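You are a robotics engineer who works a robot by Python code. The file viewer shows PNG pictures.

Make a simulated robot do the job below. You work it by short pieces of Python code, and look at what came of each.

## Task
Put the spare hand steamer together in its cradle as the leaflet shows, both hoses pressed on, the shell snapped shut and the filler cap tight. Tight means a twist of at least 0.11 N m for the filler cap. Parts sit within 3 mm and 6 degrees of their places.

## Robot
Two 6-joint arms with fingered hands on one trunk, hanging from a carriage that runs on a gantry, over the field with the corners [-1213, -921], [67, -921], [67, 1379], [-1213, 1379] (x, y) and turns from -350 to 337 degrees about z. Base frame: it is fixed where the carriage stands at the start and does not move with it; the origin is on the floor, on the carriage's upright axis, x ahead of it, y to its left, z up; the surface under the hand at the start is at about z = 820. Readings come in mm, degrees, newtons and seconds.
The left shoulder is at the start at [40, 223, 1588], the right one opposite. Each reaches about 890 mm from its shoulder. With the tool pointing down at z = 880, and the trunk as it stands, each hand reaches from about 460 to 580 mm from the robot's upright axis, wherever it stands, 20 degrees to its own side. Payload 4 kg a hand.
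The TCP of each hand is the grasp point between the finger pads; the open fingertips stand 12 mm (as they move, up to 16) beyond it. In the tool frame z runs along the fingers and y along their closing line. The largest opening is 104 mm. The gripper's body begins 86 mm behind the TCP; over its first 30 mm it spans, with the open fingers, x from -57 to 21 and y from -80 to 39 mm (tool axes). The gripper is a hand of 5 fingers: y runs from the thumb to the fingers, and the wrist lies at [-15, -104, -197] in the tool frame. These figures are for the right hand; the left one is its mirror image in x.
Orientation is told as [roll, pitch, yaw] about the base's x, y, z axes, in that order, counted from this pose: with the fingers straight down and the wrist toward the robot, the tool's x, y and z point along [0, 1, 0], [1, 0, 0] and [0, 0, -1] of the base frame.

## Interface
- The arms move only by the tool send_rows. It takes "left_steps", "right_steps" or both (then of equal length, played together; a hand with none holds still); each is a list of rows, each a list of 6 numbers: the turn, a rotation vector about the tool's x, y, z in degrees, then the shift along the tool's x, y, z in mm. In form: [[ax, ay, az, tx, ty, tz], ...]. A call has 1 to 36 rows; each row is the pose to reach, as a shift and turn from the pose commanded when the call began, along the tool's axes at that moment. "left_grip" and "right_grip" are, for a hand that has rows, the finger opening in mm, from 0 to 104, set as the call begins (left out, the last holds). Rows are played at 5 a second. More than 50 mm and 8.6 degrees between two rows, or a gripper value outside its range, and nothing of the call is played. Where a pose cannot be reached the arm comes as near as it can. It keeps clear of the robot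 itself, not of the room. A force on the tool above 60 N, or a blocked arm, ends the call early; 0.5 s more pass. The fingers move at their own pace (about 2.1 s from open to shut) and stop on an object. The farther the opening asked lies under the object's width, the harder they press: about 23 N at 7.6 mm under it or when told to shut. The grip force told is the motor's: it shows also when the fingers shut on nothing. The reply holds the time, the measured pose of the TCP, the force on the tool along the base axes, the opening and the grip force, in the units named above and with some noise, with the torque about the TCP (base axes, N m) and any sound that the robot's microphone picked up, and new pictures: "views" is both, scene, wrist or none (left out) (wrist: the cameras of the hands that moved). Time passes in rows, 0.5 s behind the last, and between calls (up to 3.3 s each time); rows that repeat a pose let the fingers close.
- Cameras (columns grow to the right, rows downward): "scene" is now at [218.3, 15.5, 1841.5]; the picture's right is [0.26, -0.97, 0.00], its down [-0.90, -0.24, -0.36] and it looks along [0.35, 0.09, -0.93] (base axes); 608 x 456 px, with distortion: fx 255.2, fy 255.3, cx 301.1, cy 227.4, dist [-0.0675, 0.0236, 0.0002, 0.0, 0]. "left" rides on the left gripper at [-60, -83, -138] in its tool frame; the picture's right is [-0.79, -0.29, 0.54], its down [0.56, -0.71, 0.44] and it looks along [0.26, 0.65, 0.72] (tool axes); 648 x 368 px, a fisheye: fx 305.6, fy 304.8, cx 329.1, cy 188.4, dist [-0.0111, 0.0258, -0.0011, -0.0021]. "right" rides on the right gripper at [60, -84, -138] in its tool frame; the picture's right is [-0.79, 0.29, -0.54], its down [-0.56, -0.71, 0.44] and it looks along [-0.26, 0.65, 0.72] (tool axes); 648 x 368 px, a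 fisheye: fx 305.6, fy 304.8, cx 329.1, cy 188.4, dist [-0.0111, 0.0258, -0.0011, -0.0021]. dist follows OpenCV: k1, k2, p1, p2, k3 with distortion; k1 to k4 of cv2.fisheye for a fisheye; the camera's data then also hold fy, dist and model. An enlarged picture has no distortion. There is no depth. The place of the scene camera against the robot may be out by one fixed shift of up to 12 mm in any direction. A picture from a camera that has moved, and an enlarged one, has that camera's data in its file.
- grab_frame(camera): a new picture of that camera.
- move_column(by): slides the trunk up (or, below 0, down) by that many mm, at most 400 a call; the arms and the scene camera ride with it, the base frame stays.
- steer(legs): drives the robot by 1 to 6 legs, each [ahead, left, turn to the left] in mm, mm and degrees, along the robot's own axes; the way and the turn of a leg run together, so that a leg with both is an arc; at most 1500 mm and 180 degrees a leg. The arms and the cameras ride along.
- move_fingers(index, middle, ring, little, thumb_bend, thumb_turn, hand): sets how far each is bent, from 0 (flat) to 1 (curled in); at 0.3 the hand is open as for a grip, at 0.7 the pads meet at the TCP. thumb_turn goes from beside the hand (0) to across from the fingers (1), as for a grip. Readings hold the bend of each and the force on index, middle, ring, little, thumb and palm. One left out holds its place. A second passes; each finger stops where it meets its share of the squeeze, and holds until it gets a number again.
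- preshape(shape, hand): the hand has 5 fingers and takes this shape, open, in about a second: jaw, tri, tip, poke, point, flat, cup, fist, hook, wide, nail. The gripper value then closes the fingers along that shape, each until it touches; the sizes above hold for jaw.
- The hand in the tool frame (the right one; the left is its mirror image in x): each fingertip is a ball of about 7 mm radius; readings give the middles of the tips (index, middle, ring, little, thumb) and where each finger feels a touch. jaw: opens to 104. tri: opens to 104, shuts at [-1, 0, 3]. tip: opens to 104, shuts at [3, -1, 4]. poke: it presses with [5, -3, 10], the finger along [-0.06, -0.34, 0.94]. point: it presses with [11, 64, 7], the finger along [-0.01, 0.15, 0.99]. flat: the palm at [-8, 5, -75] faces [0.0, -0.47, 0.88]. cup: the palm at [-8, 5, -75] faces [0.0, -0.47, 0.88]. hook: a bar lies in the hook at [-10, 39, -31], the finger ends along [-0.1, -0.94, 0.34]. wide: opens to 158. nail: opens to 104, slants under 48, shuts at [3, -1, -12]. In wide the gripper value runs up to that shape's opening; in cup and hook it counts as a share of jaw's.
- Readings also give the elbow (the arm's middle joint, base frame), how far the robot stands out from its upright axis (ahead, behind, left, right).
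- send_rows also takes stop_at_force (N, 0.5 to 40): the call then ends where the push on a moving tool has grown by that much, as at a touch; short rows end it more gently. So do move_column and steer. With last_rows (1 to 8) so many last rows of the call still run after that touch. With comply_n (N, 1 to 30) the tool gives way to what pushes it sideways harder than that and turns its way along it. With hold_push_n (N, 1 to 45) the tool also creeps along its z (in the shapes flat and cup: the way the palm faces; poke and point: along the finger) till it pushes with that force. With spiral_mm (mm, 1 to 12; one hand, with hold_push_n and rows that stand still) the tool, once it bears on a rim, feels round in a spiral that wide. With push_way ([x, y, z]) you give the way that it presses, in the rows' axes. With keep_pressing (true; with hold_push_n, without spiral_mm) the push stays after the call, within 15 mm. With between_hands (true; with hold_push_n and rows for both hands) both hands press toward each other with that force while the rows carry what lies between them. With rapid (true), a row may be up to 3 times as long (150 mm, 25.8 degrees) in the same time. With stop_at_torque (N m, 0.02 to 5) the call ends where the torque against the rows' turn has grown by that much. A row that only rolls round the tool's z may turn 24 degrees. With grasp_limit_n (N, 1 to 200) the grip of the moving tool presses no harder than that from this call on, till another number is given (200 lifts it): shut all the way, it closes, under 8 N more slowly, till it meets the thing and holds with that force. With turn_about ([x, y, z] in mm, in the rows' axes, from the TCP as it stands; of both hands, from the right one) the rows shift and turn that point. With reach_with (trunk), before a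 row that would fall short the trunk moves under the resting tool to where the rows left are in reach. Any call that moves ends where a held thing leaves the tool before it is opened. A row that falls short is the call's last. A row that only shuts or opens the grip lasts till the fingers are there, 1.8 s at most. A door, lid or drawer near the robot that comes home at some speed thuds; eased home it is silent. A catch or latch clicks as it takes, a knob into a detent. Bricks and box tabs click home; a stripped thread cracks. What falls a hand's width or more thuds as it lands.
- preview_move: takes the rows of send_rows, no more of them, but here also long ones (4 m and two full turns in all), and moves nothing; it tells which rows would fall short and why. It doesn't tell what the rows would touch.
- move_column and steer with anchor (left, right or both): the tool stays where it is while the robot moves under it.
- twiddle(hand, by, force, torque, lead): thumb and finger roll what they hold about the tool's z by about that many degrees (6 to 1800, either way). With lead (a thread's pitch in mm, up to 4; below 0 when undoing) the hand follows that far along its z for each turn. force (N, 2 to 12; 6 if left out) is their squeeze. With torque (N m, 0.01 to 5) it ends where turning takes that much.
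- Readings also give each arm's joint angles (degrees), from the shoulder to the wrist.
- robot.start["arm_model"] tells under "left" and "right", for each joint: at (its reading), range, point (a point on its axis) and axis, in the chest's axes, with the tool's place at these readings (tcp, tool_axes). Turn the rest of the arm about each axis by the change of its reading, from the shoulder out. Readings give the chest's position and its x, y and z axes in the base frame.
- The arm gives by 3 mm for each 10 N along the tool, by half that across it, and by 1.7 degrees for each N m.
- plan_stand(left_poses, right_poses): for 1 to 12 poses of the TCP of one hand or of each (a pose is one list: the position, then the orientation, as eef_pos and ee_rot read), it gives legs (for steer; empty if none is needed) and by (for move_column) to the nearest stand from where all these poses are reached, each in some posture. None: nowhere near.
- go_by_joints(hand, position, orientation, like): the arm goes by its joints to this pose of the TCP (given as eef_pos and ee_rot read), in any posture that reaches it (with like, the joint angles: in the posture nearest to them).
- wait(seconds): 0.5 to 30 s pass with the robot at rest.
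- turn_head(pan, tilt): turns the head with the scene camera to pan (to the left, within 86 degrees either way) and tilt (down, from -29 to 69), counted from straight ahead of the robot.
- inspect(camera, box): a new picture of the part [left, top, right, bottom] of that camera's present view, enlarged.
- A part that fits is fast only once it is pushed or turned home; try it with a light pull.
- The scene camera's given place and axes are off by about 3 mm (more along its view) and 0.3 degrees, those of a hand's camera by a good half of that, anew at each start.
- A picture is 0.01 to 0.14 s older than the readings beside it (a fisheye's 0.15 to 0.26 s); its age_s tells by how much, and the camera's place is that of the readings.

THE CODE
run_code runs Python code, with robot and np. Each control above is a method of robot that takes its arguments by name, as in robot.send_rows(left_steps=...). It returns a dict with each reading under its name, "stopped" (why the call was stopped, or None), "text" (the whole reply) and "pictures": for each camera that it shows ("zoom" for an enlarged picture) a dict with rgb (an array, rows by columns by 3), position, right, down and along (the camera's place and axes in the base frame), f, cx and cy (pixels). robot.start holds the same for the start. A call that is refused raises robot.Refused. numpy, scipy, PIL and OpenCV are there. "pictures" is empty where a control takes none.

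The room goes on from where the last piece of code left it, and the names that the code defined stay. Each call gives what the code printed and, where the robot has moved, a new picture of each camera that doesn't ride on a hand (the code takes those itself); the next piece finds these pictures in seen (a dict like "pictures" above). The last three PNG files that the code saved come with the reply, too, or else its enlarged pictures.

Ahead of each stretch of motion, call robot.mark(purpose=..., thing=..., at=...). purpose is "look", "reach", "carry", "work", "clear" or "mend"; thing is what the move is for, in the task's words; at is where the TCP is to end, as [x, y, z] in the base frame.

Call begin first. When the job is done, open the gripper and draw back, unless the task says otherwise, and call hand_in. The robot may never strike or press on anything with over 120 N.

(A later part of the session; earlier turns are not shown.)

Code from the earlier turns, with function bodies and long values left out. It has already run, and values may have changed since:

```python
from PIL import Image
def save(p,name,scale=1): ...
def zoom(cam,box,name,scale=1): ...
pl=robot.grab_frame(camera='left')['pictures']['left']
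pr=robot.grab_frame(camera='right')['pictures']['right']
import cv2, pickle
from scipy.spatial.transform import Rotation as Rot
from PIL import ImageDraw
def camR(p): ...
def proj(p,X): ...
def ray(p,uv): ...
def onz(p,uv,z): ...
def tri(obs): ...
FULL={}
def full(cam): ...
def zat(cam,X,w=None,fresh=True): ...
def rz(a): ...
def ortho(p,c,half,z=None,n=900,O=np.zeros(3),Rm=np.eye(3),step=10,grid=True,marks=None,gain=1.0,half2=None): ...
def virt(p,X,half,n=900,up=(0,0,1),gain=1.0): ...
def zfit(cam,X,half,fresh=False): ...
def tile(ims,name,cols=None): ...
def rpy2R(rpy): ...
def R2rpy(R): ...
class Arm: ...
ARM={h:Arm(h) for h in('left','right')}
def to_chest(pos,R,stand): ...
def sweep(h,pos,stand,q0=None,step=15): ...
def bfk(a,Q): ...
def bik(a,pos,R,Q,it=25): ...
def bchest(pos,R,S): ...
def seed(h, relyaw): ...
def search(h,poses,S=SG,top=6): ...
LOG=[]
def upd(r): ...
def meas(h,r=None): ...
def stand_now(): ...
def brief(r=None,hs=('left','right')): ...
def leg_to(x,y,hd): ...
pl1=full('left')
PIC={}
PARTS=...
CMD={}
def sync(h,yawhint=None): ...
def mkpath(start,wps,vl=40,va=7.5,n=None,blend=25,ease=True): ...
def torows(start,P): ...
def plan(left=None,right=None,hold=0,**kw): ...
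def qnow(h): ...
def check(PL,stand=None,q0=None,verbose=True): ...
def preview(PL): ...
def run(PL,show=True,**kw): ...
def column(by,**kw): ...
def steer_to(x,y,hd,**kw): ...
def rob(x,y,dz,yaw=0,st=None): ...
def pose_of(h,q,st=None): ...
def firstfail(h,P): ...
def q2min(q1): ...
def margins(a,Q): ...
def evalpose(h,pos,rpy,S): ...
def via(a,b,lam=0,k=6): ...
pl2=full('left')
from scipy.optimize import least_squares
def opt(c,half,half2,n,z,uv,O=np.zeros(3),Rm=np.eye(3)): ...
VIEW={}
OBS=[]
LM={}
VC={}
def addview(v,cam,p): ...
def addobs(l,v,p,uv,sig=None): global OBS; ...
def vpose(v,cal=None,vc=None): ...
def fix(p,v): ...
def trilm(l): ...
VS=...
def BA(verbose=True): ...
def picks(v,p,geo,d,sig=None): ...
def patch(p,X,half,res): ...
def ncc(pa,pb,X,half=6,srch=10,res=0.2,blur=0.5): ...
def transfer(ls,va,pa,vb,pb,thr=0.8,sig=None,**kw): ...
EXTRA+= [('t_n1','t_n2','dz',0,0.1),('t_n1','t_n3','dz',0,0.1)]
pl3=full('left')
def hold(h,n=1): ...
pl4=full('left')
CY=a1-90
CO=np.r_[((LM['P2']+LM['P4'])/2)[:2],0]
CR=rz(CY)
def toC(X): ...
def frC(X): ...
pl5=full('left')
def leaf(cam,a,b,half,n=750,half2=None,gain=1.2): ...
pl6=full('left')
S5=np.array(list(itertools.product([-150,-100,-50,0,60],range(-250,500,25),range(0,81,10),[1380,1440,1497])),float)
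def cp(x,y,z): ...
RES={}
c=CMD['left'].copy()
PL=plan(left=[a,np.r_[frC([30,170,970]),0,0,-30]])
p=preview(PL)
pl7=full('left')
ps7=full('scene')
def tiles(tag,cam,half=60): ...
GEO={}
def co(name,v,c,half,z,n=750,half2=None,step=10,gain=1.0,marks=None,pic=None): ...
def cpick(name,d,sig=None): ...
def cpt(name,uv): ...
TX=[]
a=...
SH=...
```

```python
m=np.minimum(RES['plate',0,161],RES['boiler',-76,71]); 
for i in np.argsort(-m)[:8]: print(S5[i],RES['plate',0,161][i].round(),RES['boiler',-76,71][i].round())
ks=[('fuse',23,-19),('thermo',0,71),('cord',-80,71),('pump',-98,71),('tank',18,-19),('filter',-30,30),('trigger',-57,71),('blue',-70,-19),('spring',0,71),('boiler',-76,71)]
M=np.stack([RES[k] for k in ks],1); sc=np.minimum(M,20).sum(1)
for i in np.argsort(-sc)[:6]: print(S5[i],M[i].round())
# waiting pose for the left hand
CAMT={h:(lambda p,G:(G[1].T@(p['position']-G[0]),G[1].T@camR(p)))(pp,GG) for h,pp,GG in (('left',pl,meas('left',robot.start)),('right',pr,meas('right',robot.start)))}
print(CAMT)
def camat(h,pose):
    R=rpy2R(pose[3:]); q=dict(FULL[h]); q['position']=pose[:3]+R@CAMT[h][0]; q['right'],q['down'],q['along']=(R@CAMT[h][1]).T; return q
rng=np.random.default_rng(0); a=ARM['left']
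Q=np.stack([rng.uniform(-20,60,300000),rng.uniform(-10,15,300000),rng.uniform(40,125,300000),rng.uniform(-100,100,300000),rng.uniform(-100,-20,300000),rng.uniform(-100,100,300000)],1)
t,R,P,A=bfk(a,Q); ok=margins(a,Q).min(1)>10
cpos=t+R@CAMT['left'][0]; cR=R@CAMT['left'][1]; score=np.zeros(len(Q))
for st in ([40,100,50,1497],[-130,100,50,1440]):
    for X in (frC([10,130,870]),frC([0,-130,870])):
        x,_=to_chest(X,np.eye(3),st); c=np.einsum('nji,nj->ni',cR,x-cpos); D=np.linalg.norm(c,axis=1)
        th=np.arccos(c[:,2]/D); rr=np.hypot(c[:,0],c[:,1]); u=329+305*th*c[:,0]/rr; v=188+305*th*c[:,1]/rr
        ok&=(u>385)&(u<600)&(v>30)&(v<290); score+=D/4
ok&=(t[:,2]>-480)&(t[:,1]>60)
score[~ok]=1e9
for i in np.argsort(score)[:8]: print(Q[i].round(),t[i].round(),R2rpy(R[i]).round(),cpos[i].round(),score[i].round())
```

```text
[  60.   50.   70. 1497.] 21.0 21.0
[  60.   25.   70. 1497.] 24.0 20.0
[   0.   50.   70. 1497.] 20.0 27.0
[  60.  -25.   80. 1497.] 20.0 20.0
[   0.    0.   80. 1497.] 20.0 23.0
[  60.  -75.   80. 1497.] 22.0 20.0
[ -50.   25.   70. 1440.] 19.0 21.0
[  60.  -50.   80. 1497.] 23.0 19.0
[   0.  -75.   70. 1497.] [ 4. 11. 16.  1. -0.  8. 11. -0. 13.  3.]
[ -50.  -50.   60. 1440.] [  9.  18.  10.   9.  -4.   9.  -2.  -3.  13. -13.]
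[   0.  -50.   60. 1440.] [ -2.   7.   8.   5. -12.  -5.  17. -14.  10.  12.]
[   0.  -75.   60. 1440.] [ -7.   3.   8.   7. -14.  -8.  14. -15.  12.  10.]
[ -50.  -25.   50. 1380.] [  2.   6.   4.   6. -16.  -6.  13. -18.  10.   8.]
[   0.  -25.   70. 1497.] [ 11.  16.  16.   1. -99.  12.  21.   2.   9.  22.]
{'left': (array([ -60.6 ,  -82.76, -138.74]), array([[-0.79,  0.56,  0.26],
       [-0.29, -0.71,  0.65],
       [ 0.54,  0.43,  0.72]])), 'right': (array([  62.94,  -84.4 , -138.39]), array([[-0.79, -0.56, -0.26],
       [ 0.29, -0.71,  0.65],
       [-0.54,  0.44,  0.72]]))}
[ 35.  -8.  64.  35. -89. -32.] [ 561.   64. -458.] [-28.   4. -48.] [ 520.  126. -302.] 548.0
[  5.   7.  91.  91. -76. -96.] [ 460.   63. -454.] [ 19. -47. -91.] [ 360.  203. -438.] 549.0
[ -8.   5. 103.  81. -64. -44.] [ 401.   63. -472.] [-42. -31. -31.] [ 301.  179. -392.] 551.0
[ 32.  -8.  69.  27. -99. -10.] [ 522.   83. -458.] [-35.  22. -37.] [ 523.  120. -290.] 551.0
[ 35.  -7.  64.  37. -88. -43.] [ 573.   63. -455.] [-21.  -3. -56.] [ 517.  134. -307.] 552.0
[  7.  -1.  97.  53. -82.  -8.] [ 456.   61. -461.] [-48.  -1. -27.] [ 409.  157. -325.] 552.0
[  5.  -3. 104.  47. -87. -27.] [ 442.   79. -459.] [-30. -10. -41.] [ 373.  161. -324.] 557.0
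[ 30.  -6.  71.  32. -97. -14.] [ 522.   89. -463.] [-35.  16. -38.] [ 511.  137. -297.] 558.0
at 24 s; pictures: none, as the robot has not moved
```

```python
for pp,i in ((pl1,0),(pl2,2),(pl3,4),(pl4,5),(pl5,6),(pl6,7),(pl7,9)):
    G=meas('left',LOG[i]); print(LOG[i]['time_s'],G[1].T@(pp['position']-G[0]),Rot.from_matrix(CAMT['left'][1].T@G[1].T@camR(pp)).as_rotvec(degrees=True))
def chain(h,st,q,start,legs,**kw):
    for wps in legs:
        P=mkpath(start,wps,**kw); q=check({h:P},st,q)[h]; start=P[-1]
    return q,start
for st in ([20,50,68,1497],[20,80,62,1497]):
    print(st); st=np.array(st,float)
    s0=rob(450,-290,-440,0,st)
    pk=np.array([622,-30,850,0,0,0.]); up=np.array([0,0,70,0,0,0.]); pc=np.r_[cp(46,104,872),0,0,161]
    bk=np.array([632,76,845,0,0,-76.]); bc=np.r_[cp(3,105,875),0,0,71]
    chain('right',st,qnow('right'),s0,[via(s0,pk+up,0.3)+[pk],[pk+up]+via(pk+up,pc+up*.7,0)+[pc],[pc+up*.7]+via(pc+up*.7,bk+up,0)+[bk],[bk+up]+via(bk+up,bc+up*.7,0)+[bc]])
```

```text
2.8 [ -60.63  -83.87 -139.7 ] [-0.   -0.07 -0.08]
8.8 [ -60.28  -83.83 -136.98] [0.04 0.04 0.2 ]
11.4 [ -61.26  -84.35 -138.73] [ 0.14 -0.08 -0.04]
12.9 [ -61.21  -84.5  -138.68] [ 0.21 -0.09 -0.02]
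19.0 [ -58.27  -84.29 -138.05] [ 0.15  0.01 -0.04]
21.0 [ -59.24  -83.38 -137.15] [0.15 0.06 0.06]
24.2 [ -60.74  -82.1  -137.27] [0.15 0.01 0.1 ]
[20, 50, 68, 1497]
right rows 16 margins [ 14.  23.  24. 144.  22.  58.] err 0.0 maxdq 11 qend [-40.  33.  80. -20. -37. 107.] elbow [ 357. -216. 1257.] wrist [ 518.  -45. 1047.]
right rows 26 margins [13. 44. 32. 90.  4. 58.] err 0.0 maxdq 19 qend [  22.   21.   52.   55.  -88. -112.] elbow [ 411.   93. 1209.] wrist [ 624.  288. 1069.]
right rows 37 margins [41. 45. 37. 96. 13. 34.] err 0.0 maxdq 11 qend [  1.  23.  60.  -1. -90. 138.] elbow [ 379.  -15. 1180.] wrist [ 592.  174. 1042.]
right rows 25 margins [ 50.  28.  44. 139.  12.  34.] err 0.0 maxdq 9 qend [ -8.   9.  88.  12. -44.  -5.] elbow [ 285.  -32. 1156.] wrist [ 461.  219. 1072.]
[20, 80, 62, 1497]
right rows 15 margins [ 18.  23.  25. 145.  20.  67.] err 0.0 maxdq 11 qend [-36.  33.  79. -19. -35.  99.] elbow [ 333. -205. 1245.] wrist [ 518.  -45. 1047.]
right rows 26 margins [18. 40. 30. 93.  7. 58.] err 0.0 maxdq 16 qend [  24.   17.   50.   50.  -90. -114.] elbow [ 399.  106. 1208.] wrist [ 624.  288. 1069.]
right rows 37 margins [ 45.  41.  36. 100.  14.  38.] err 0.0 maxdq 11 qend [  4.  20.  58.  -7. -88. 134.] elbow [ 364.    2. 1176.] wrist [ 592.  174. 1042.]
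right rows 25 margins [ 52.  23.  42. 137.  14.  39.] err 0.0 maxdq 9 qend [ -7.   6.  89.  14. -46. -13.] elbow [ 261.  -15. 1153.] wrist [ 461.  219. 1072.]
at 24 s; pictures: none, as the robot has not moved
```

```python
st=stand_now(); w=rob(555,85,-440); w[3:]=[-28,4,-48+st[2]]
PL=plan(left=via(CMD['left'],w,0)); check(PL); p=preview(PL); assert 'every row' in p['text']
robot.mark(purpose='clear',thing='lower shell',at=[float(x) for x in w[:3]])
r=run(PL)
pl8=full('left'); addview('l8','left',pl8); save(pl8,'a.png',2)
```

```text
left rows 14 margins [ 41.  16.  34. 126.  21. 133.] err 0.0 maxdq 9 qend [ 33.  -5.  70.  37. -94. -29.] elbow [ 229.  265. 1227.] wrist [ 460.   44. 1231.]
preview: every row is in reach
left fingertips at the last pose, as now bent (base frame): [[327.0, -74.0, 1056.0], [343.0, -77.0, 1047.0], [392.0, -35.0, 1096.0], [409.0, -35.0, 1094.0], [347.0, 11.0, 1059.0]]
t 27.5 stopped: None | base [-81.2, 335.6, -49.9] chest [-80.2, 336.6, 1496.6]
  left [343.2, -32.1, 1059.0] [-28.0, 3.9, -97.9] F [-1.0, -0.7, 0.9] T [-0.02, 0.0, -0.01] open 71.8 grip 0.1 q [33.1, -5.4, 0.0, 71.1, 36.8, -94.2, -29.0]
  + left joints allow a turn about the tool's z of [40.0, -40.0]
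   meas-cmd left [0.8 1.1 2.4]
at 27 s; pictures: scene, a.png
```

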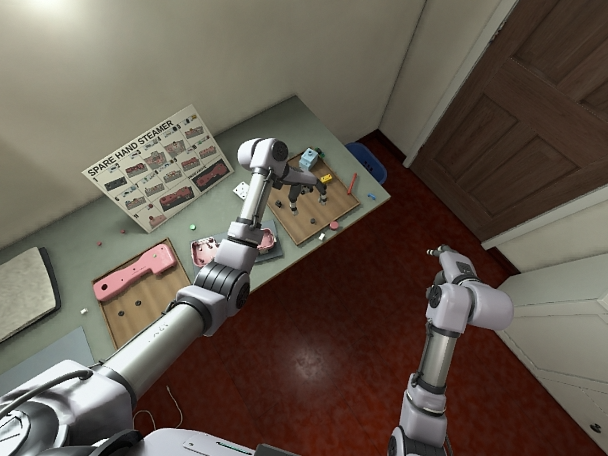

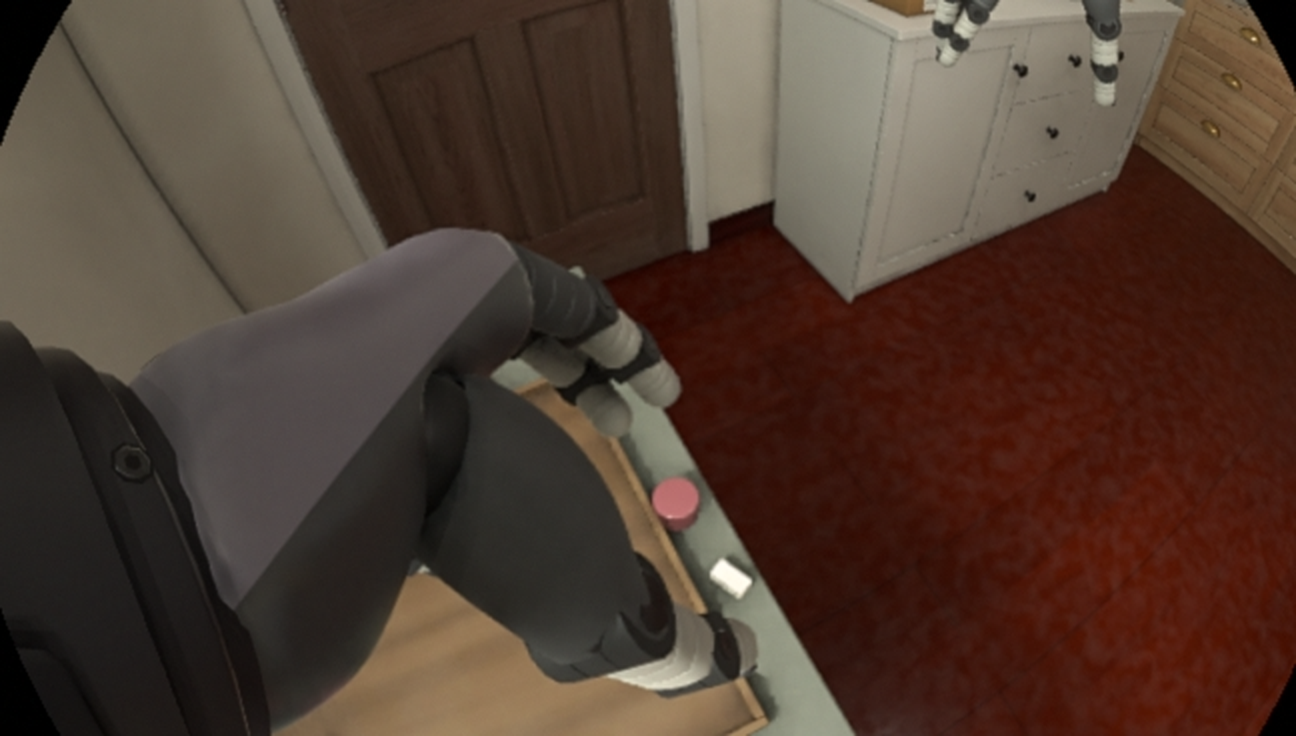

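```python
for k in('fuse','cap'): PIC['l8_'+k]=zfit('left',PARTS[k],40)
robot.mark(purpose='reach',thing='steam plate',at=[622,-30,850])
r=steer_to(20,80,62)
ps9=full('scene'); pl9=full('left'); pr9=full('right')
addview('s9','scene',ps9); addview('l9','left',pl9); addview('r9','right',pr9)
save(pl9,'a.png',2); save(pr9,'b.png',2)
```

```text
t 32.6 stopped: None | base [21.1, 77.6, 63.3] chest [24.5, 79.8, 1496.7]
  left [196.3, 614.7, 1058.8] [-28.0, 3.7, 15.5] F [0.8, -0.6, -0.1] T [0.01, 0.04, 0.01] open 71.8 grip 0.0 q [32.9, -5.3, 0.0, 71.2, 36.8, -94.1, -28.9]
  right [485.5, 350.3, 1058.4] [-0.1, 0.0, 63.5] F [0.7, -0.5, -0.2] T [0.04, 0.01, 0.0] open 103.6 grip 0.0 q [-3.8, 5.3, 0.0, 118.3, 4.1, -77.5, 2.6]
  + cut short leg 1
at 33 s; pictures: scene, a.png, b.png
```

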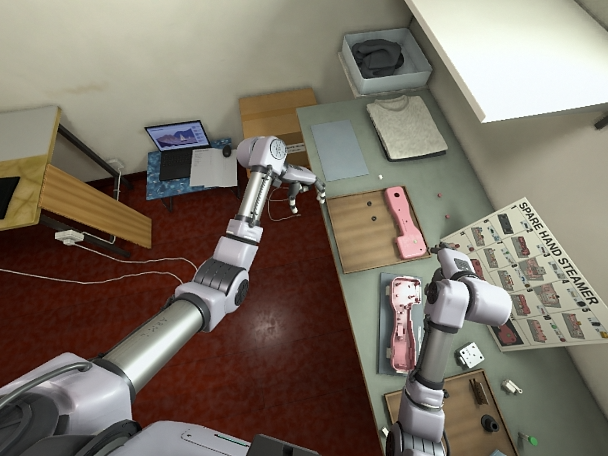

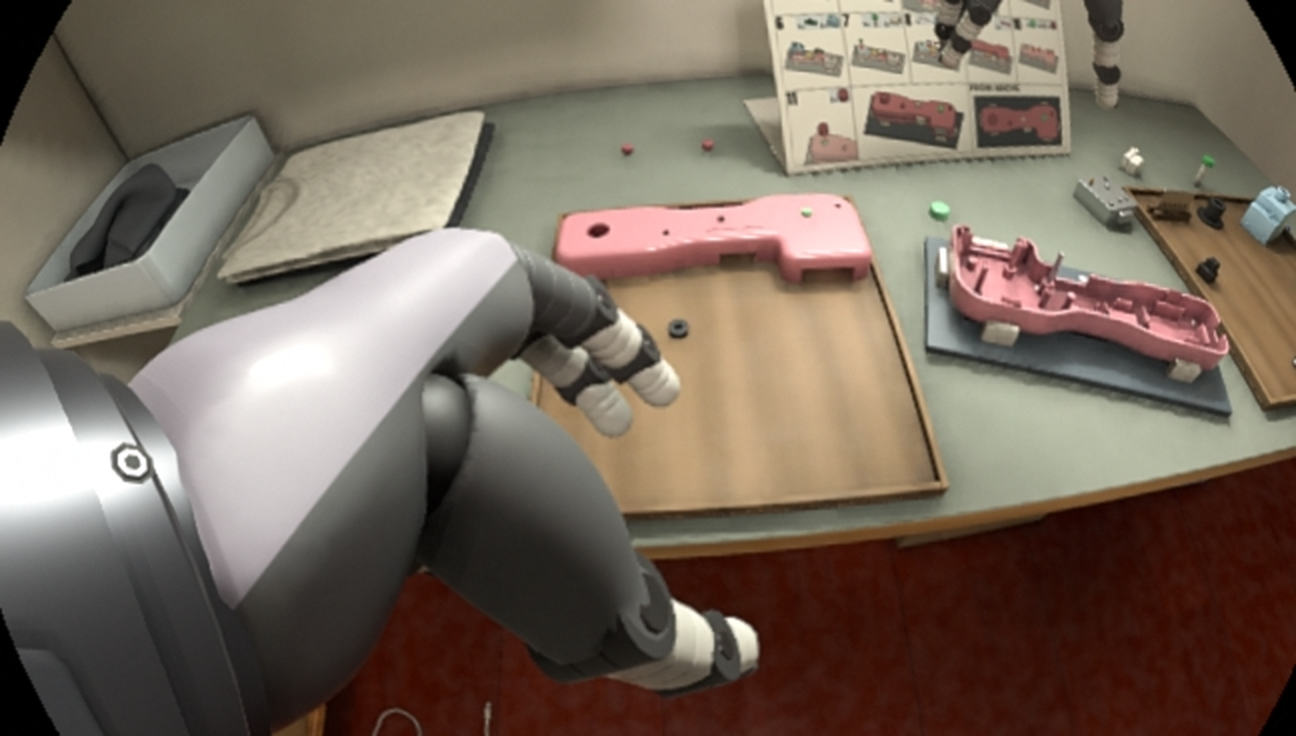

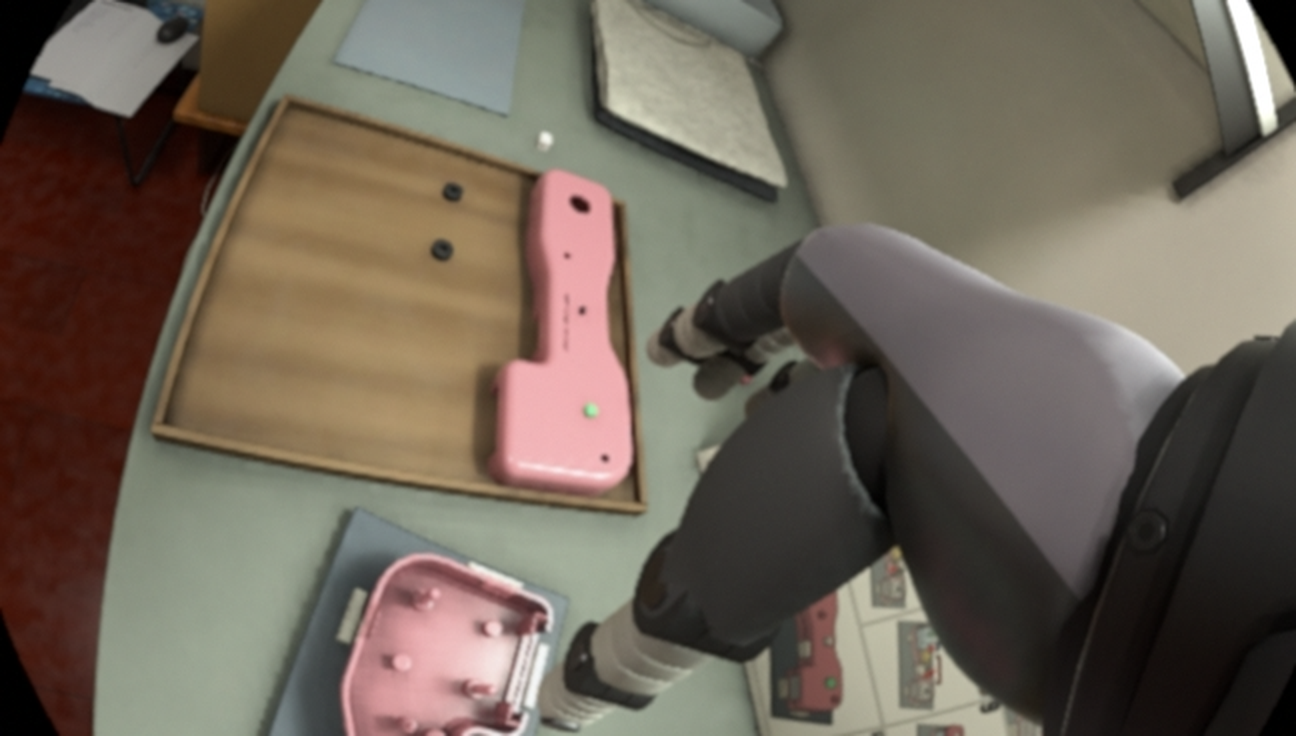

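```python
def T_circ(r,n=48,a0=0,a1=360):
    a=np.radians(np.linspace(a0,a1,n,endpoint=False)); N=np.stack([np.cos(a),np.sin(a)],1); return N*r,N
def T_poly(pts,closed=True,ds=0.5,trim=0.3):
    pts=np.array(pts,float); P=[];N=[]
    for i in range(len(pts)-(0 if closed else 1)):
        a,b=pts[i],pts[(i+1)%len(pts)]; L=np.linalg.norm(b-a); t=(b-a)/L
        for s in np.arange(trim,L-trim+1e-6,ds): P.append(a+t*s); N.append([t[1],-t[0]])
    return np.array(P),np.array(N)
def T_rect(a,b,trim=0.3): return T_poly([(a/2,b/2),(-a/2,b/2),(-a/2,-b/2),(a/2,-b/2)],trim=trim)
def T_cat(*Ts): return np.concatenate([t[0] for t in Ts]),np.concatenate([t[1] for t in Ts])
def T_sh(T,d): return T[0]+np.array(d),T[1]
def T_rot(T,a): M=rz(a)[:2,:2]; return T[0]@M.T,T[1]@M.T
def efit(p,X,T,srch=3,res=0.1,blur=None,yaws=(0,),scales=(1,),ret=False):
    """shift (and yaw, scale) of the flat outline T (base axes, about X) that lies best on the picture's edges"""
    X=np.asarray(X,float); half=np.abs(T[0]).max()*max(scales)*1.15+srch+2; n=int(2*half/res)//2*2+1; k=(np.arange(n)-n//2)*res
    G=np.stack(np.broadcast_arrays(X[0]+k[:,None],X[1]+k[None,:],X[2]),-1).reshape(-1,3)
    uv=proj(p,G).reshape(n,n,2).astype(np.float32)
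    I=np.sqrt(cv2.remap(p['rgb'],uv[...,0],uv[...,1],cv2.INTER_CUBIC,borderMode=cv2.BORDER_REPLICATE).astype(np.float32)+4)
    I=cv2.GaussianBlur(I,(0,0),(blur or 0.2)/res); gx=np.gradient(I,axis=0)/res; gy=np.gradient(I,axis=1)/res
    m=int(srch/res); best=(-1,)
    for yw in yaws:
      for sc in scales:
        P,N=T_rot(T,yw); P=P*sc; S=np.zeros((2*m+1,2*m+1),np.float32)
        for (a,b),(nx,ny) in zip(P/res+n//2,N):
            i,j=int(round(a)),int(round(b)); sl=(slice(i-m,i+m+1),slice(j-m,j+m+1))
            g=np.sqrt(((gx[sl]*nx+gy[sl]*ny)**2).sum(-1)); S+=np.sqrt(g+0.05)
        S/=len(P); i,j=np.unravel_index(S.argmax(),S.shape)
        if S[i,j]>best[0]: best=(S[i,j],i,j,yw,sc,S)
    s,i,j,yw,sc,S=best; q=(s-np.median(S))/np.median(S)
    if not(0<i<2*m and 0<j<2*m): q=0; di=dj=0
    else:
        di=0.5*(S[i-1,j]-S[i+1,j])/(S[i-1,j]-2*s+S[i+1,j]); dj=0.5*(S[i,j-1]-S[i,j+1])/(S[i,j-1]-2*s+S[i,j+1])
    Y=X+np.array([(i+di-m)*res,(j+dj-m)*res,0])
    return (Y,q,yw,sc) if ret else (Y,q)
def draw(q,curves,col=(0,255,255),r=1):
    im=Image.fromarray(q['rgb'].copy()) if isinstance(q,dict) else q; d=ImageDraw.Draw(im)
    for X in curves:
        for u,v in proj(q,X): d.ellipse([u-r*.5,v-r*.5,u+r*.5,v+r*.5],fill=col)
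    return im
def T3(X,T,yw=0,sc=1): P=T_rot(T,yw)[0]*sc; return np.asarray(X)+np.c_[P,np.zeros(len(P))]
for nm,v,l,r0 in (('l7H','l7','bp1',4.6),('l7H','l7','bp2',4.6),('l7N','l7','np1',3.8),('s7N','s7','np1',3.8)):
    Y,q,_,sc=efit(fix(PIC[nm],v),LM[l],T_circ(r0),scales=np.arange(.85,1.15,.02),ret=True,srch=1.5); print(l,Y-LM[l],q,sc*r0)
LM['qc']=(LM['q1']+LM['q2']+LM['q3']+LM['q4'])/4; EXTRA.append(('q1','qc','dz',0,0.1))
TPL={'bp1':T_circ(4.75),'bp2':T_circ(4.75),'np1':T_circ(3.8),'np2':T_circ(3.8),'qc':T_rot(T_rect(16.1,31.6),CY),
 'wL':T_rot(T_poly([(0,4),(0,0),(-2.8,0),(-2.8,4)],False,0.25),CY),'wR':T_rot(T_poly([(0,-4),(0,0),(-2.8,0),(-2.8,-4)],False,0.25),CY),
 'tn1':T_rot(T_poly([(0,-5),(0,0),(-2.8,0),(-2.8,-5)],False,0.25),CY),
 'cn1':T_rot(T_poly([(5,0),(0,0),(0,2.8),(5,2.8)],False,0.25),CY),'cn2':T_rot(T_poly([(-5,0),(0,0),(0,2.8),(-5,2.8)],False,0.25),CY)}
def resect(v):
    O=[o for o in OBS if o[1]==v and o[0] in LM]; cam=VIEW[v][0]
    X=np.array([LM[o[0]] for o in O]); D=np.array([o[2] for o in O]); sg=np.array([o[3] for o in O])
    E1=np.cross(D,[0.01,1,0.02]); E1/=np.linalg.norm(E1,axis=1)[:,None]; E2=np.cross(D,E1)
    def f(w,raw=False):
        P,R=vpose(v,vc=w); c=(X-P)@R; r=np.stack([(c*E1).sum(1),(c*E2).sum(1)],1)
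        if raw: return np.linalg.norm(r,axis=1)
        r=r/sg[:,None]; r=r/(1+(r**2).sum(1,keepdims=True)/4)**0.35
        return np.r_[r.ravel(),w/VS[cam]]
    VC[v]=least_squares(f,VC[v]).x; e=f(VC[v],True)
    return {o[0]:round(float(x),2) for o,x in zip(O,e)}
for h in('left','right'): VS[h]=np.array([1.1,1.1,1.1,.12,.12,.12])
def dropobs(v,ls):
    global OBS; OBS=[o for o in OBS if not(o[1]==v and o[0] in ls)]
def register(v,ls,srch=3.5,name=None,qmin=0.25,pics=None):
    cam=VIEW[v][0]; full(cam); Z={}
    for l in ls:
        if pics is not None: Z[l]=pics; continue
        u,w=proj(FULL[cam],LM[l])[0]; H,W=FULL[cam]['rgb'].shape[:2]
        if not(3<u<W-3 and 3<w<H-3): continue
        for z in Z.values():
            uv=proj(z,LM[l]+np.array([[-22,-22,0],[22,22,0],[-22,22,0],[22,-22,0]]))
            if uv.min()>0 and (uv.max(0)<z['rgb'].shape[1::-1]).all(): Z[l]=z; break
        else: Z[l]=zfit(cam,LM[l],max(50*np.linalg.norm(LM[l]-FULL[cam]['position'])/FULL[cam]['f'],35))
    for sr in (srch,1.2):
        dropobs(v,list(Z)); info={}
        for l,z in Z.items():
            p=fix(z,v)
            if l.startswith('TX'):
                Y,q=ncc(fix(PIC['l1_cradle'],'l1'),p,LM[l],half=7,srch=max(sr,2)); q=q-0.5
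            else: Y,q=efit(p,LM[l],TPL[l],srch=sr,blur=0.3 if cam=='scene' else 0.2)
            info[l]=round(float(q),2)
            if q>qmin: addobs(l,v,p,proj(p,Y)[0],0.2 if cam=='scene' else 0.15)
        e=resect(v)
    bad=[l for l in e if l in Z and e[l]>0.6]
    if bad: dropobs(v,bad); e=resect(v)
    print(v,'corr',VC[v],'err',{l:x for l,x in e.items()},'dropped',[l for l in Z if l not in e])
    if name:
        ims=[draw(virt(fix(z,v),LM[l],9 if l!='qc' else 20,n=200),[T3(LM[l],TPL[l])]) for l,z in Z.items() if l in TPL]
        return ims
ALL=list(TPL)+TX
i1=register('s7',['np1','np2'],pics=PIC['s7N'])
i1=register('s7',['qc','tn1'],pics=PIC['s7P']); register('l7',['qc','tn1'],pics=PIC['l7P'])
i1=register('s9',ALL,name=1,srch=5); i2=register('l9',ALL,name=1,srch=6); i3=register('r9',['bp1','bp2','wL','wR'],name=1,srch=6)
tile(i1+i2+i3,'a.png',5)
```

```text
bp1 [0.18 0.06 0.  ] 0.6516798 4.830000000000001
bp2 [-0.02 -0.    0.  ] 1.1268687 4.646000000000001
np1 [ 0.06 -0.01  0.  ] 1.488494 3.8380000000000005
np1 [-0.5  -0.02  0.  ] 0.6911491 3.3819999999999997
s7 corr [ 0.21  0.09  0.13  0.01 -0.01 -0.04] err {'bp1': 0.11, 'bp2': 0.07, 'bpinA': 0.02, 'bpinB': 0.1, 'wL': 0.04, 'wR': 0.09, 'rL': 0.1, 'rR': 0.01, 'cl1': 0.18, 'cl2': 0.17, 'ppA': 0.35, 'ppB': 0.19, 'tpin': 0.08, 'tn1': 0.15, 'tn2': 0.12, 'q1': 0.16, 'q2': 0.08, 'q3': 0.12, 'q4': 0.11, 'fr1': 0.01, 'fr2': 0.0, 'br1': 0.01, 'br2': 0.08, 'hr1': 0.2, 'hr2': 0.03, 'tr1': 0.03, 'tr2': 0.07, 'kr1': 0.03, 'er1': 0.03, 'er2': 0.0, 'cn1': 0.03, 'cn2': 0.07, 'kf1': 0.11, 'kf2': 0.15, 'TX0': 0.23, 'TX1': 0.23, 'TX2': 0.23, 'TX3': 0.23, 'TX4': 0.24, 'P2': 0.19, 'P3': 0.31, 'P4': 0.67} dropped ['np1', 'np2']
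s7 corr [ 0.21  0.07  0.14  0.01 -0.01 -0.04] err {'bp1': 0.12, 'bp2': 0.06, 'bpinA': 0.02, 'bpinB': 0.1, 'wL': 0.04, 'wR': 0.09, 'rL': 0.1, 'rR': 0.01, 'cl1': 0.18, 'cl2': 0.18, 'ppA': 0.35, 'ppB': 0.18, 'tpin': 0.08, 'tn2': 0.12, 'q1': 0.16, 'q2': 0.07, 'q3': 0.12, 'q4': 0.12, 'fr1': 0.01, 'fr2': 0.01, 'br1': 0.02, 'br2': 0.08, 'hr1': 0.2, 'hr2': 0.03, 'tr1': 0.03, 'tr2': 0.07, 'kr1': 0.03, 'er1': 0.03, 'er2': 0.01, 'cn1': 0.04, 'cn2': 0.07, 'kf1': 0.11, 'kf2': 0.15, 'TX0': 0.23, 'TX1': 0.23, 'TX2': 0.24, 'TX3': 0.24, 'TX4': 0.24, 'P2': 0.19, 'P3': 0.31, 'P4': 0.66, 'qc': 0.2, 'tn1': 0.1} dropped []
l7 corr [-0.86 -1.19 -0.33 -0.15 -0.02  0.11] err {'bp1': 0.05, 'bp2': 0.05, 'bpinA': 0.02, 'bpinB': 0.04, 'wL': 0.01, 'wR': 0.06, 'rL': 0.05, 'rR': 0.02, 'cl1': 0.13, 'cl2': 0.12, 'np1': 0.02, 'np2': 0.03, 'ppA': 0.17, 'ppB': 0.13, 'tpin': 0.03, 'tn2': 0.07, 'q1': 0.1, 'q2': 0.07, 'q3': 0.09, 'q4': 0.09, 'fr1': 0.0, 'fr2': 0.01, 'br1': 0.02, 'br2': 0.06, 'hr1': 0.13, 'hr2': 0.01, 'tr1': 0.03, 'tr2': 0.06, 'kr1': 0.02, 'er1': 0.04, 'er2': 0.0, 'cn1': 0.04, 'cn2': 0.07, 'kf1': 0.12, 'kf2': 0.15, 'TX0': 0.12, 'TX1': 0.11, 'TX2': 0.14, 'TX3': 0.18, 'TX4': 0.26, 'qc': 0.09, 'tn1': 0.1} dropped []
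s9 corr [ 0.94 -0.41 -0.56 -0.02 -0.02 -0.03] err {'np1': 0.54, 'np2': 0.3, 'qc': 0.22, 'wL': 0.45, 'wR': 0.5, 'tn1': 0.18, 'cn1': 0.35, 'TX0': 0.28, 'TX1': 0.17, 'TX2': 0.08} dropped ['bp1', 'bp2', 'cn2', 'TX3', 'TX4']
l9 corr [-0.21  3.52  0.52  0.06 -0.04  0.04] err {'bp1': 0.1, 'np1': 0.33, 'np2': 0.17, 'qc': 0.15, 'wL': 0.14, 'wR': 0.13, 'tn1': 0.29, 'cn1': 0.35, 'cn2': 0.37} dropped ['bp2', 'TX0', 'TX1', 'TX2', 'TX3', 'TX4']
r9 corr [-0.98  0.46  0.23  0.05  0.05 -0.08] err {'bp1': 0.11, 'bp2': 0.16, 'wL': 0.05, 'wR': 0.14} dropped []
at 33 s; pictures: a.png
```

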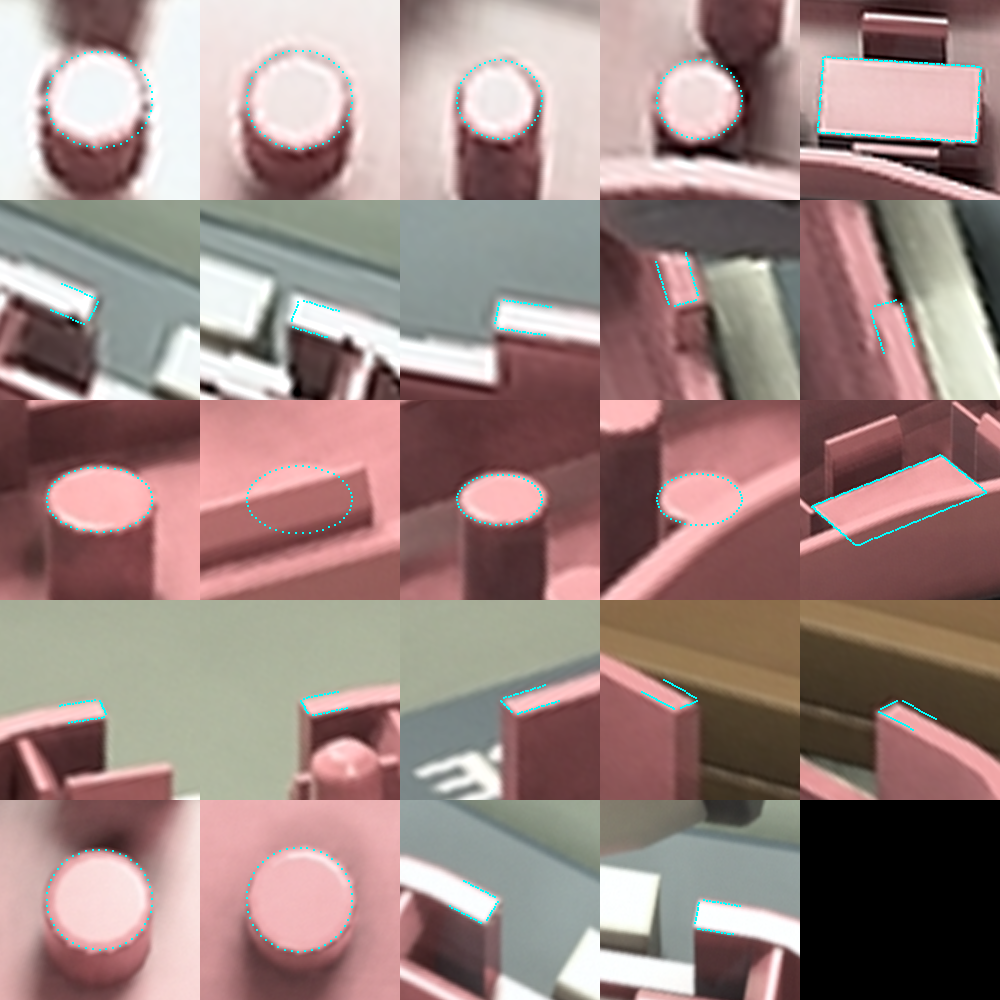

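```python
cpick('s7N',dict(np1=(386,418),np2=(386,550)),0.25)
_efit=efit
def efit(p,X,T,srch=3,res=0.1,blur=None,yaws=(0,),scales=(1,),ret=False):
    return _efit(p,X,T,srch,res,blur,yaws,scales,ret)
def register(v,ls,srch=3.5,name=None,qmin=0.25,pics=None,quiet=False):
    cam=VIEW[v][0]; Z={}
    if pics is None: full(cam)
    for l in ls:
        if pics is not None: Z[l]=pics; continue
        u,w=proj(FULL[cam],LM[l])[0]; H,W=FULL[cam]['rgb'].shape[:2]
        if not(3<u<W-3 and 3<w<H-3): continue
        for z in Z.values():
            uv=proj(z,LM[l]+np.array([[-18,-18,0],[18,18,0],[-18,18,0],[18,-18,0]]))
            if uv.min()>0 and (uv.max(0)<z['rgb'].shape[1::-1]).all(): Z[l]=z; break
        else: Z[l]=zfit(cam,LM[l],max((35 if cam=='scene' else 45)*np.linalg.norm(LM[l]-FULL[cam]['position'])/FULL[cam]['f'],35))
    for sr in (srch,1.2):
        dropobs(v,list(Z))
        for l,z in Z.items():
            p=fix(z,v)
            if l.startswith('TX'):
                Y,q=ncc(fix(PIC['l1_cradle'],'l1'),p,LM[l],half=7,srch=max(sr,2)); q=q-0.5
            else:
                T=TPL[l]; rr=np.linalg.norm(T[0],axis=1)
                sc=(1-0.42/rr.mean(),) if cam=='scene' and rr.std()<0.01 else (1,)
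                Y,q=efit(p,LM[l],T,srch=sr,blur=0.3 if cam=='scene' else 0.2,scales=sc)
            if q>qmin: addobs(l,v,p,proj(p,Y)[0],0.25 if cam=='scene' else 0.15)
        if not any(o[1]==v for o in OBS): print(v,'no marks'); return []
        e=resect(v)
    bad=[l for l in e if l in Z and e[l]>0.6]
    if bad and len(bad)<len(e): dropobs(v,bad); e=resect(v)
    if not quiet: print(v,'corr',VC[v],'err',' '.join('%s %.2f'%(l,x) for l,x in e.items() if l in Z),'| dropped',[l for l in Z if l not in e])
    if name: return [draw(virt(fix(z,v),LM[l],max(9,1.3*np.abs(TPL[l][0]).max()),n=200),[T3(LM[l],TPL[l])]) for l,z in Z.items() if l in TPL]
register('s9',ALL)
tiles('l9','left'); tiles('s9','scene'); PIC['r9H']=zfit('right',frC([0,105,860]),60)
for k,X in PARTS.items():
    if k in('plate','boiler','trigger','filter','cord','gcap','knob','plug1','plug2'): PIC['s9_'+k]=zfit('scene',X,50)
for k in('plate','boiler','cord','gcap','plug1','plug2'): PIC['l9_'+k]=zfit('left',PARTS[k],50)
PIC['r9_upper']=zfit('right',(570,580,860),150); PIC['r9_knob']=zfit('right',PARTS['knob'],40); PIC['s9_upper']=zfit('scene',(570,580,860),150); PIC['l9_upper']=zfit('left',(570,580,860),160)
BA(2)
print(' '.join('%s %s'%(l,toC(LM[l])) for l in ('bp1','bp2','wL','wR','cn1','qc','P2','A1')))
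def bo(name,v,c,half,z,n=500,half2=None,step=10,gain=1.0,pic=None):
    p=fix(pic if pic is not None else PIC[name],v); h2=half2 or half
    GEO[name]=(v,p,(c,half,h2,n,z)); return ortho(p,(c[0],c[1],z),half,half2=h2,n=n,step=step,gain=gain)
def bpick(name,d,sig=None):
    v,p,g=GEO[name]
    for l,uv in d.items(): addobs(l,v,p,proj(p,opt(*g,uv))[0],sig)
addview('l5','left',pl5)
tile([bo('%s_plate'%v,v,(625,-32),40,858) for v in('s2','s9','l1')]+[bo('%s_boiler'%v,v,(636,72),45,844) for v in('s2','s9','l1')],'a.png',3)
```

```text
s9 corr [ 0.96 -0.36 -0.66 -0.02 -0.02 -0.03] err bp2 0.52 np1 0.48 np2 0.25 qc 0.14 wL 0.59 wR 0.49 tn1 0.04 cn1 0.50 cn2 0.55 TX0 0.29 TX1 0.23 TX2 0.10 | dropped ['bp1', 'TX3', 'TX4']
rms/sig 0.44 bad [('P3', 'l1', np.float64(2.6)), ('P2', 'l1', np.float64(2.0)), ('P4', 'l1', np.float64(1.6)), ('A4', 'l0', np.float64(1.5)), ('M1', 's0', np.float64(1.5)), ('P2', 's0', np.float64(1.4))]
scene [-2.22 -2.1   8.88 -0.01 -0.04  0.15]
left [ 1.   -1.45 -3.07  0.06  0.13 -0.01]
right [-0.51 -0.97 -1.81 -0.01  0.    0.09]
l0 [-0.34  0.17 -0.36  0.01  0.04  0.05]
l1 [ 0.41  0.82 -0.05  0.08  0.08 -0.21]
l2 [-0.82  0.84  0.14  0.02  0.04 -0.04]
l7 [-2.03 -2.1  -0.62 -0.1  -0.03  0.16]
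l9 [-0.3   2.31  0.58  0.05 -0.01  0.02]
r9 [-0.54  0.13  0.46  0.02  0.02 -0.03]
s0 [-0.52 -0.55  0.28 -0.02  0.02 -0.02]
s1 [ 0.44  0.07 -0.03  0.   -0.02  0.01]
s2 [ 0.53  0.08 -0.06 -0.   -0.02  0.02]
s7 [ 0.52  0.05  0.04  0.   -0.02  0.01]
s9 [ 0.51 -0.53 -0.28 -0.03 -0.02 -0.03]
bp1 [ 23.94 123.48 853.82] bp2 [-20.36  85.73 853.81] wL [ 51.5  129.35 871.03] wR [ 51.22  79.43 871.07] cn1 [   1.18 -145.23  871.01] qc [-15.14 -28.25 858.1 ] P2 [  73.09 -164.32  832.77] A1 [ 38.57 129.58 838.95]
at 33 s; pictures: a.png
```

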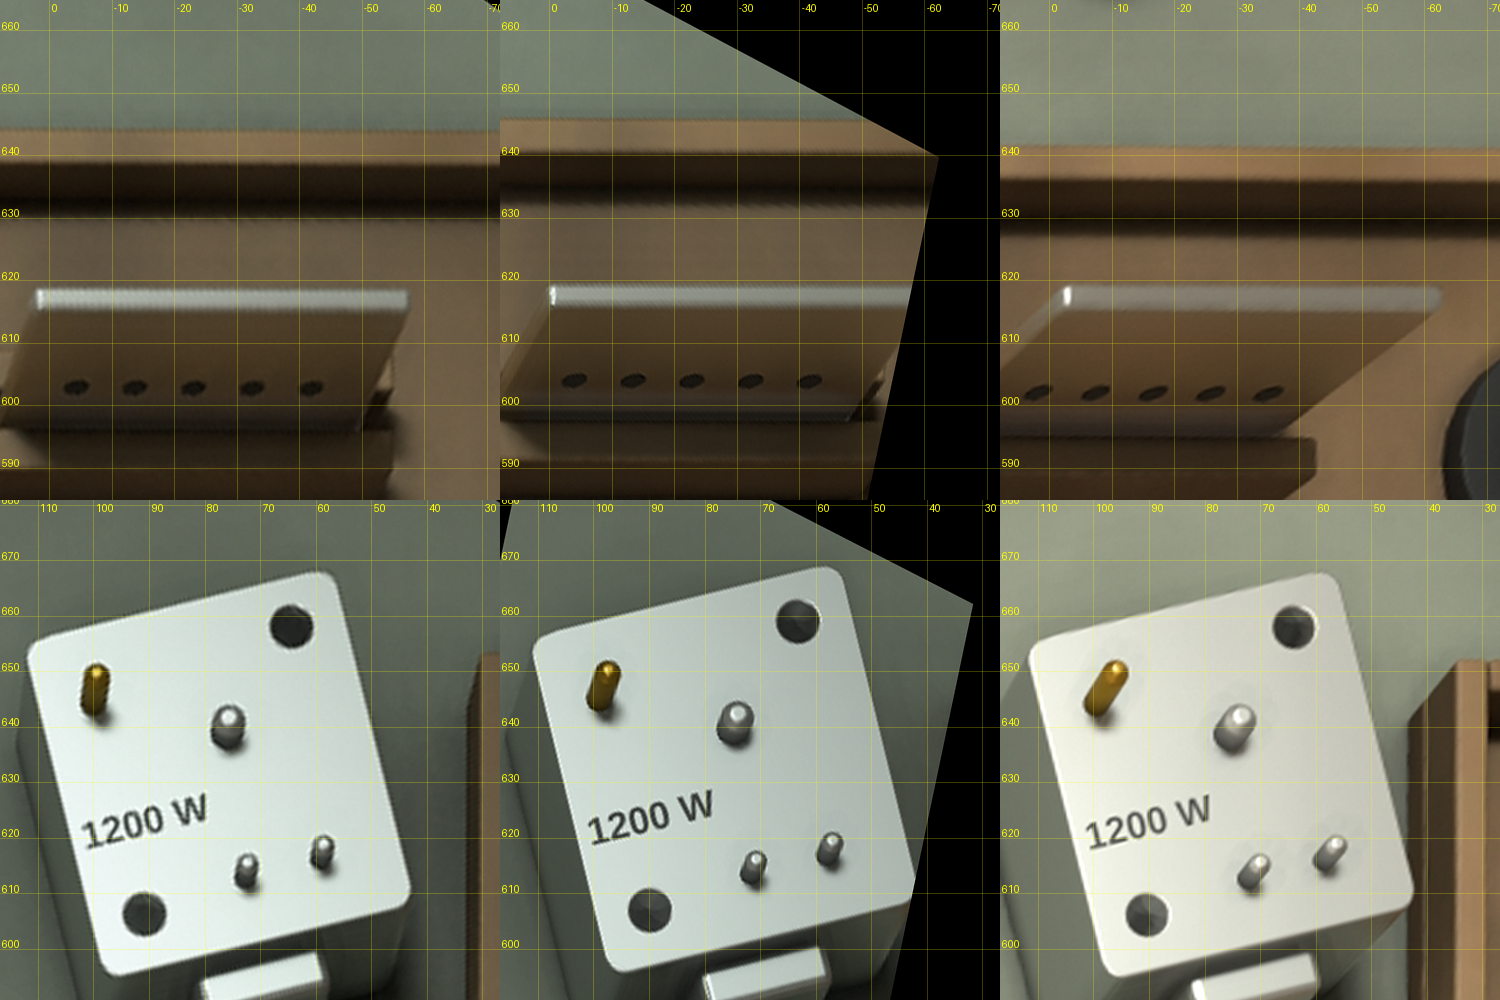

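```python
bpick('s2_plate',dict(pL=(36,299),pR=(408,301)));bpick('s9_plate',dict(pL=(49,296)));bpick('l1_plate',dict(pL=(63,296),pR=(442,297)))
LM['oA']=np.array([606.3,90.6,844]);LM['oB']=np.array([658,64.3,844]); TPL['oA']=TPL['oB']=T_circ(4.0)
EXTRA+=[('oA','oB','dz',0,0.1),('pL','pR','dz',0,0.2)]
for v in('s1','s2','s9','l1','l5'):
    p=fix(PIC[v+'_boiler'],v)
    for l in('oA','oB'):
        Y,q,_,sc=efit(p,LM[l],TPL[l],srch=4,scales=np.arange(.9,1.11,.04),ret=True,blur=0.3); addobs(l,v,p,proj(p,Y)[0],0.2); print(v,l,Y,round(q,2),round(sc*4,2))
BA()
for l in('oA','oB','pL','pR'): print(l,LM[l])
print(np.linalg.norm(LM['oA']-LM['oB']),np.linalg.norm(LM['bpinA']-LM['bpinB']))
robot.mark(purpose='reach',thing='steam plate',at=[618,-28,850])
r=upd(robot.preshape(shape='tri',hand='right'))
sync('right')
pc=(LM['pL']+LM['pR'])/2
best=None
for lam in(-0.4,0,0.4):
    PL=plan(right=via(CMD['right'],[pc[0],pc[1],905,0,0,0],lam)); check(PL)
PL=plan(right=via(CMD['right'],[pc[0],pc[1],905,0,0,0],0)); preview(PL)
```

```text
s1 oA [606.32  90.98 844.  ] 4.09 3.92
s1 oB [658.07  64.53 844.  ] 3.91 3.76
s2 oA [606.41  90.97 844.  ] 3.95 3.92
s2 oB [658.16  64.51 844.  ] 4.02 3.76
s9 oA [607.11  90.01 844.  ] 4.0 3.92
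s9 oB [659.08  63.4  844.  ] 3.85 3.92
l1 oA [606.26  90.55 844.  ] 3.44 3.76
l1 oB [658.01  64.14 844.  ] 3.41 3.76
l5 oA [605.63  91.58 844.  ] 3.46 3.76
l5 oB [657.07  65.33 844.  ] 3.39 3.6
rms/sig 0.45 bad [('P3', 'l1', np.float64(2.7)), ('P2', 'l1', np.float64(1.9)), ('P4', 'l1', np.float64(1.5)), ('A4', 'l0', np.float64(1.5)), ('M1', 's0', np.float64(1.5)), ('P4', 's0', np.float64(1.4))]
scene [-0.91  0.14  8.13  0.12 -0.11  0.17]
left [ 1.28 -1.43 -3.57  0.11  0.06  0.  ]
right [-0.45 -0.98 -1.82 -0.01  0.01  0.09]
oA [606.21  90.69 845.02]
oB [658.04  64.2  845.02]
pL [612.19   3.48 866.73]
pR [611.92 -55.73 866.76]
58.20380888225341 58.19096636028981
right rows 14 margins [ 17.  25.  23. 147.  24.  65.] err 0.0 maxdq 12 qend [-48.  41.  94. -16. -44. 107.] elbow [ 364. -240. 1300.] wrist [ 508.  -41. 1102.]
right rows 13 margins [ 18.  24.  24. 148.  29.  65.] err 0.0 maxdq 11 qend [-48.  41.  94. -16. -44. 107.] elbow [ 364. -240. 1300.] wrist [ 508.  -41. 1102.]
right rows 14 margins [ 18.  23.  25. 148.  29.  65.] err 0.0 maxdq 11 qend [-48.  41.  94. -16. -44. 107.] elbow [ 364. -240. 1300.] wrist [ 508.  -41. 1102.]
preview: every row is in reach
right fingertips at the last pose, as now bent (base frame): [[669.0, -15.0, 901.0], [670.0, -36.0, 900.0], [603.0, -52.0, 955.0], [601.0, -68.0, 960.0], [552.0, -26.0, 902.0]]
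at 34 s; pictures: scene
```

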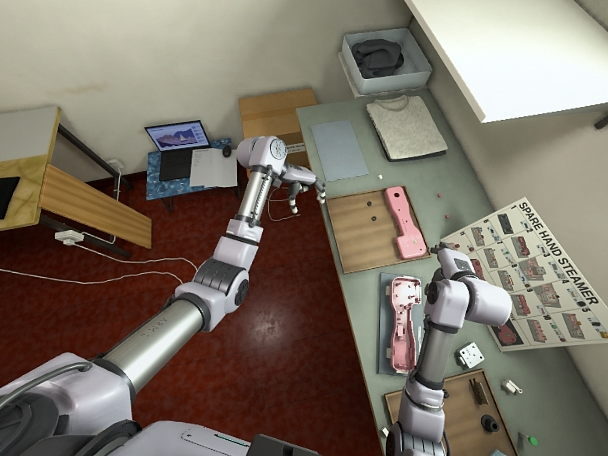

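```python
PL=plan(right=via(CMD['right'],[pc[0],pc[1],905,0,0,0],0)); 
r=run(PL,right_grip=30); print(r['right_fingertips'])
N=[10]
def snap(cams=('right','scene','left')):
    k=N[0]; N[0]+=1
    for c in cams:
        p=full(c); addview(c[0]+str(k),c,p); PIC[c[0]+str(k)+'_full']=p
    SN[k]=dict(cmd={h:CMD[h].copy() for h in CMD},meas={h:meas(h) for h in CMD},r=LOG[-1]); print('snap',k); return k
SN={}
k=snap(); save(FULL['right'],'a.png',2)
PIC['r10_plate']=zfit('right',pc,50); PIC['r10_boiler']=zfit('right',PARTS['boiler'],50); PIC['r10_trigger']=zfit('right',PARTS['trigger'],40)
register('r10',['oA','oB'],pics=PIC['r10_boiler'],srch=5)
bo('r10_plate','r10',(612,-26),40,866.7,n=800).save('b.png')
```

```text
t 36.6 stopped: None | base [21.1, 77.6, 63.3] chest [24.4, 79.9, 1496.7]
  right [611.5, -25.2, 904.3] [0.4, 0.2, 0.0] F [-1.2, -1.0, 0.4] T [-0.03, 0.02, 0.02] open 30.1 grip 0.1 q [-48.2, 40.8, 0.0, 94.4, -16.0, -43.1, 107.7]
  + right joints allow a turn about the tool's z of [110.0, -30.0]
   meas-cmd right [-0.6  0.9 -0.7]
[[7.3, 21.2, 4.1], [-9.6, 22.2, 3.4], [-25.4, -6.9, -55.0], [-40.9, -9.3, -61.3], [-0.5, -22.8, 3.1]]
snap 10
r10 corr [-2.96 -0.16 -0.84 -0.02  0.13  0.04] err oA 0.11 oB 0.04 | dropped []
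at 37 s; pictures: scene, a.png, b.png
```

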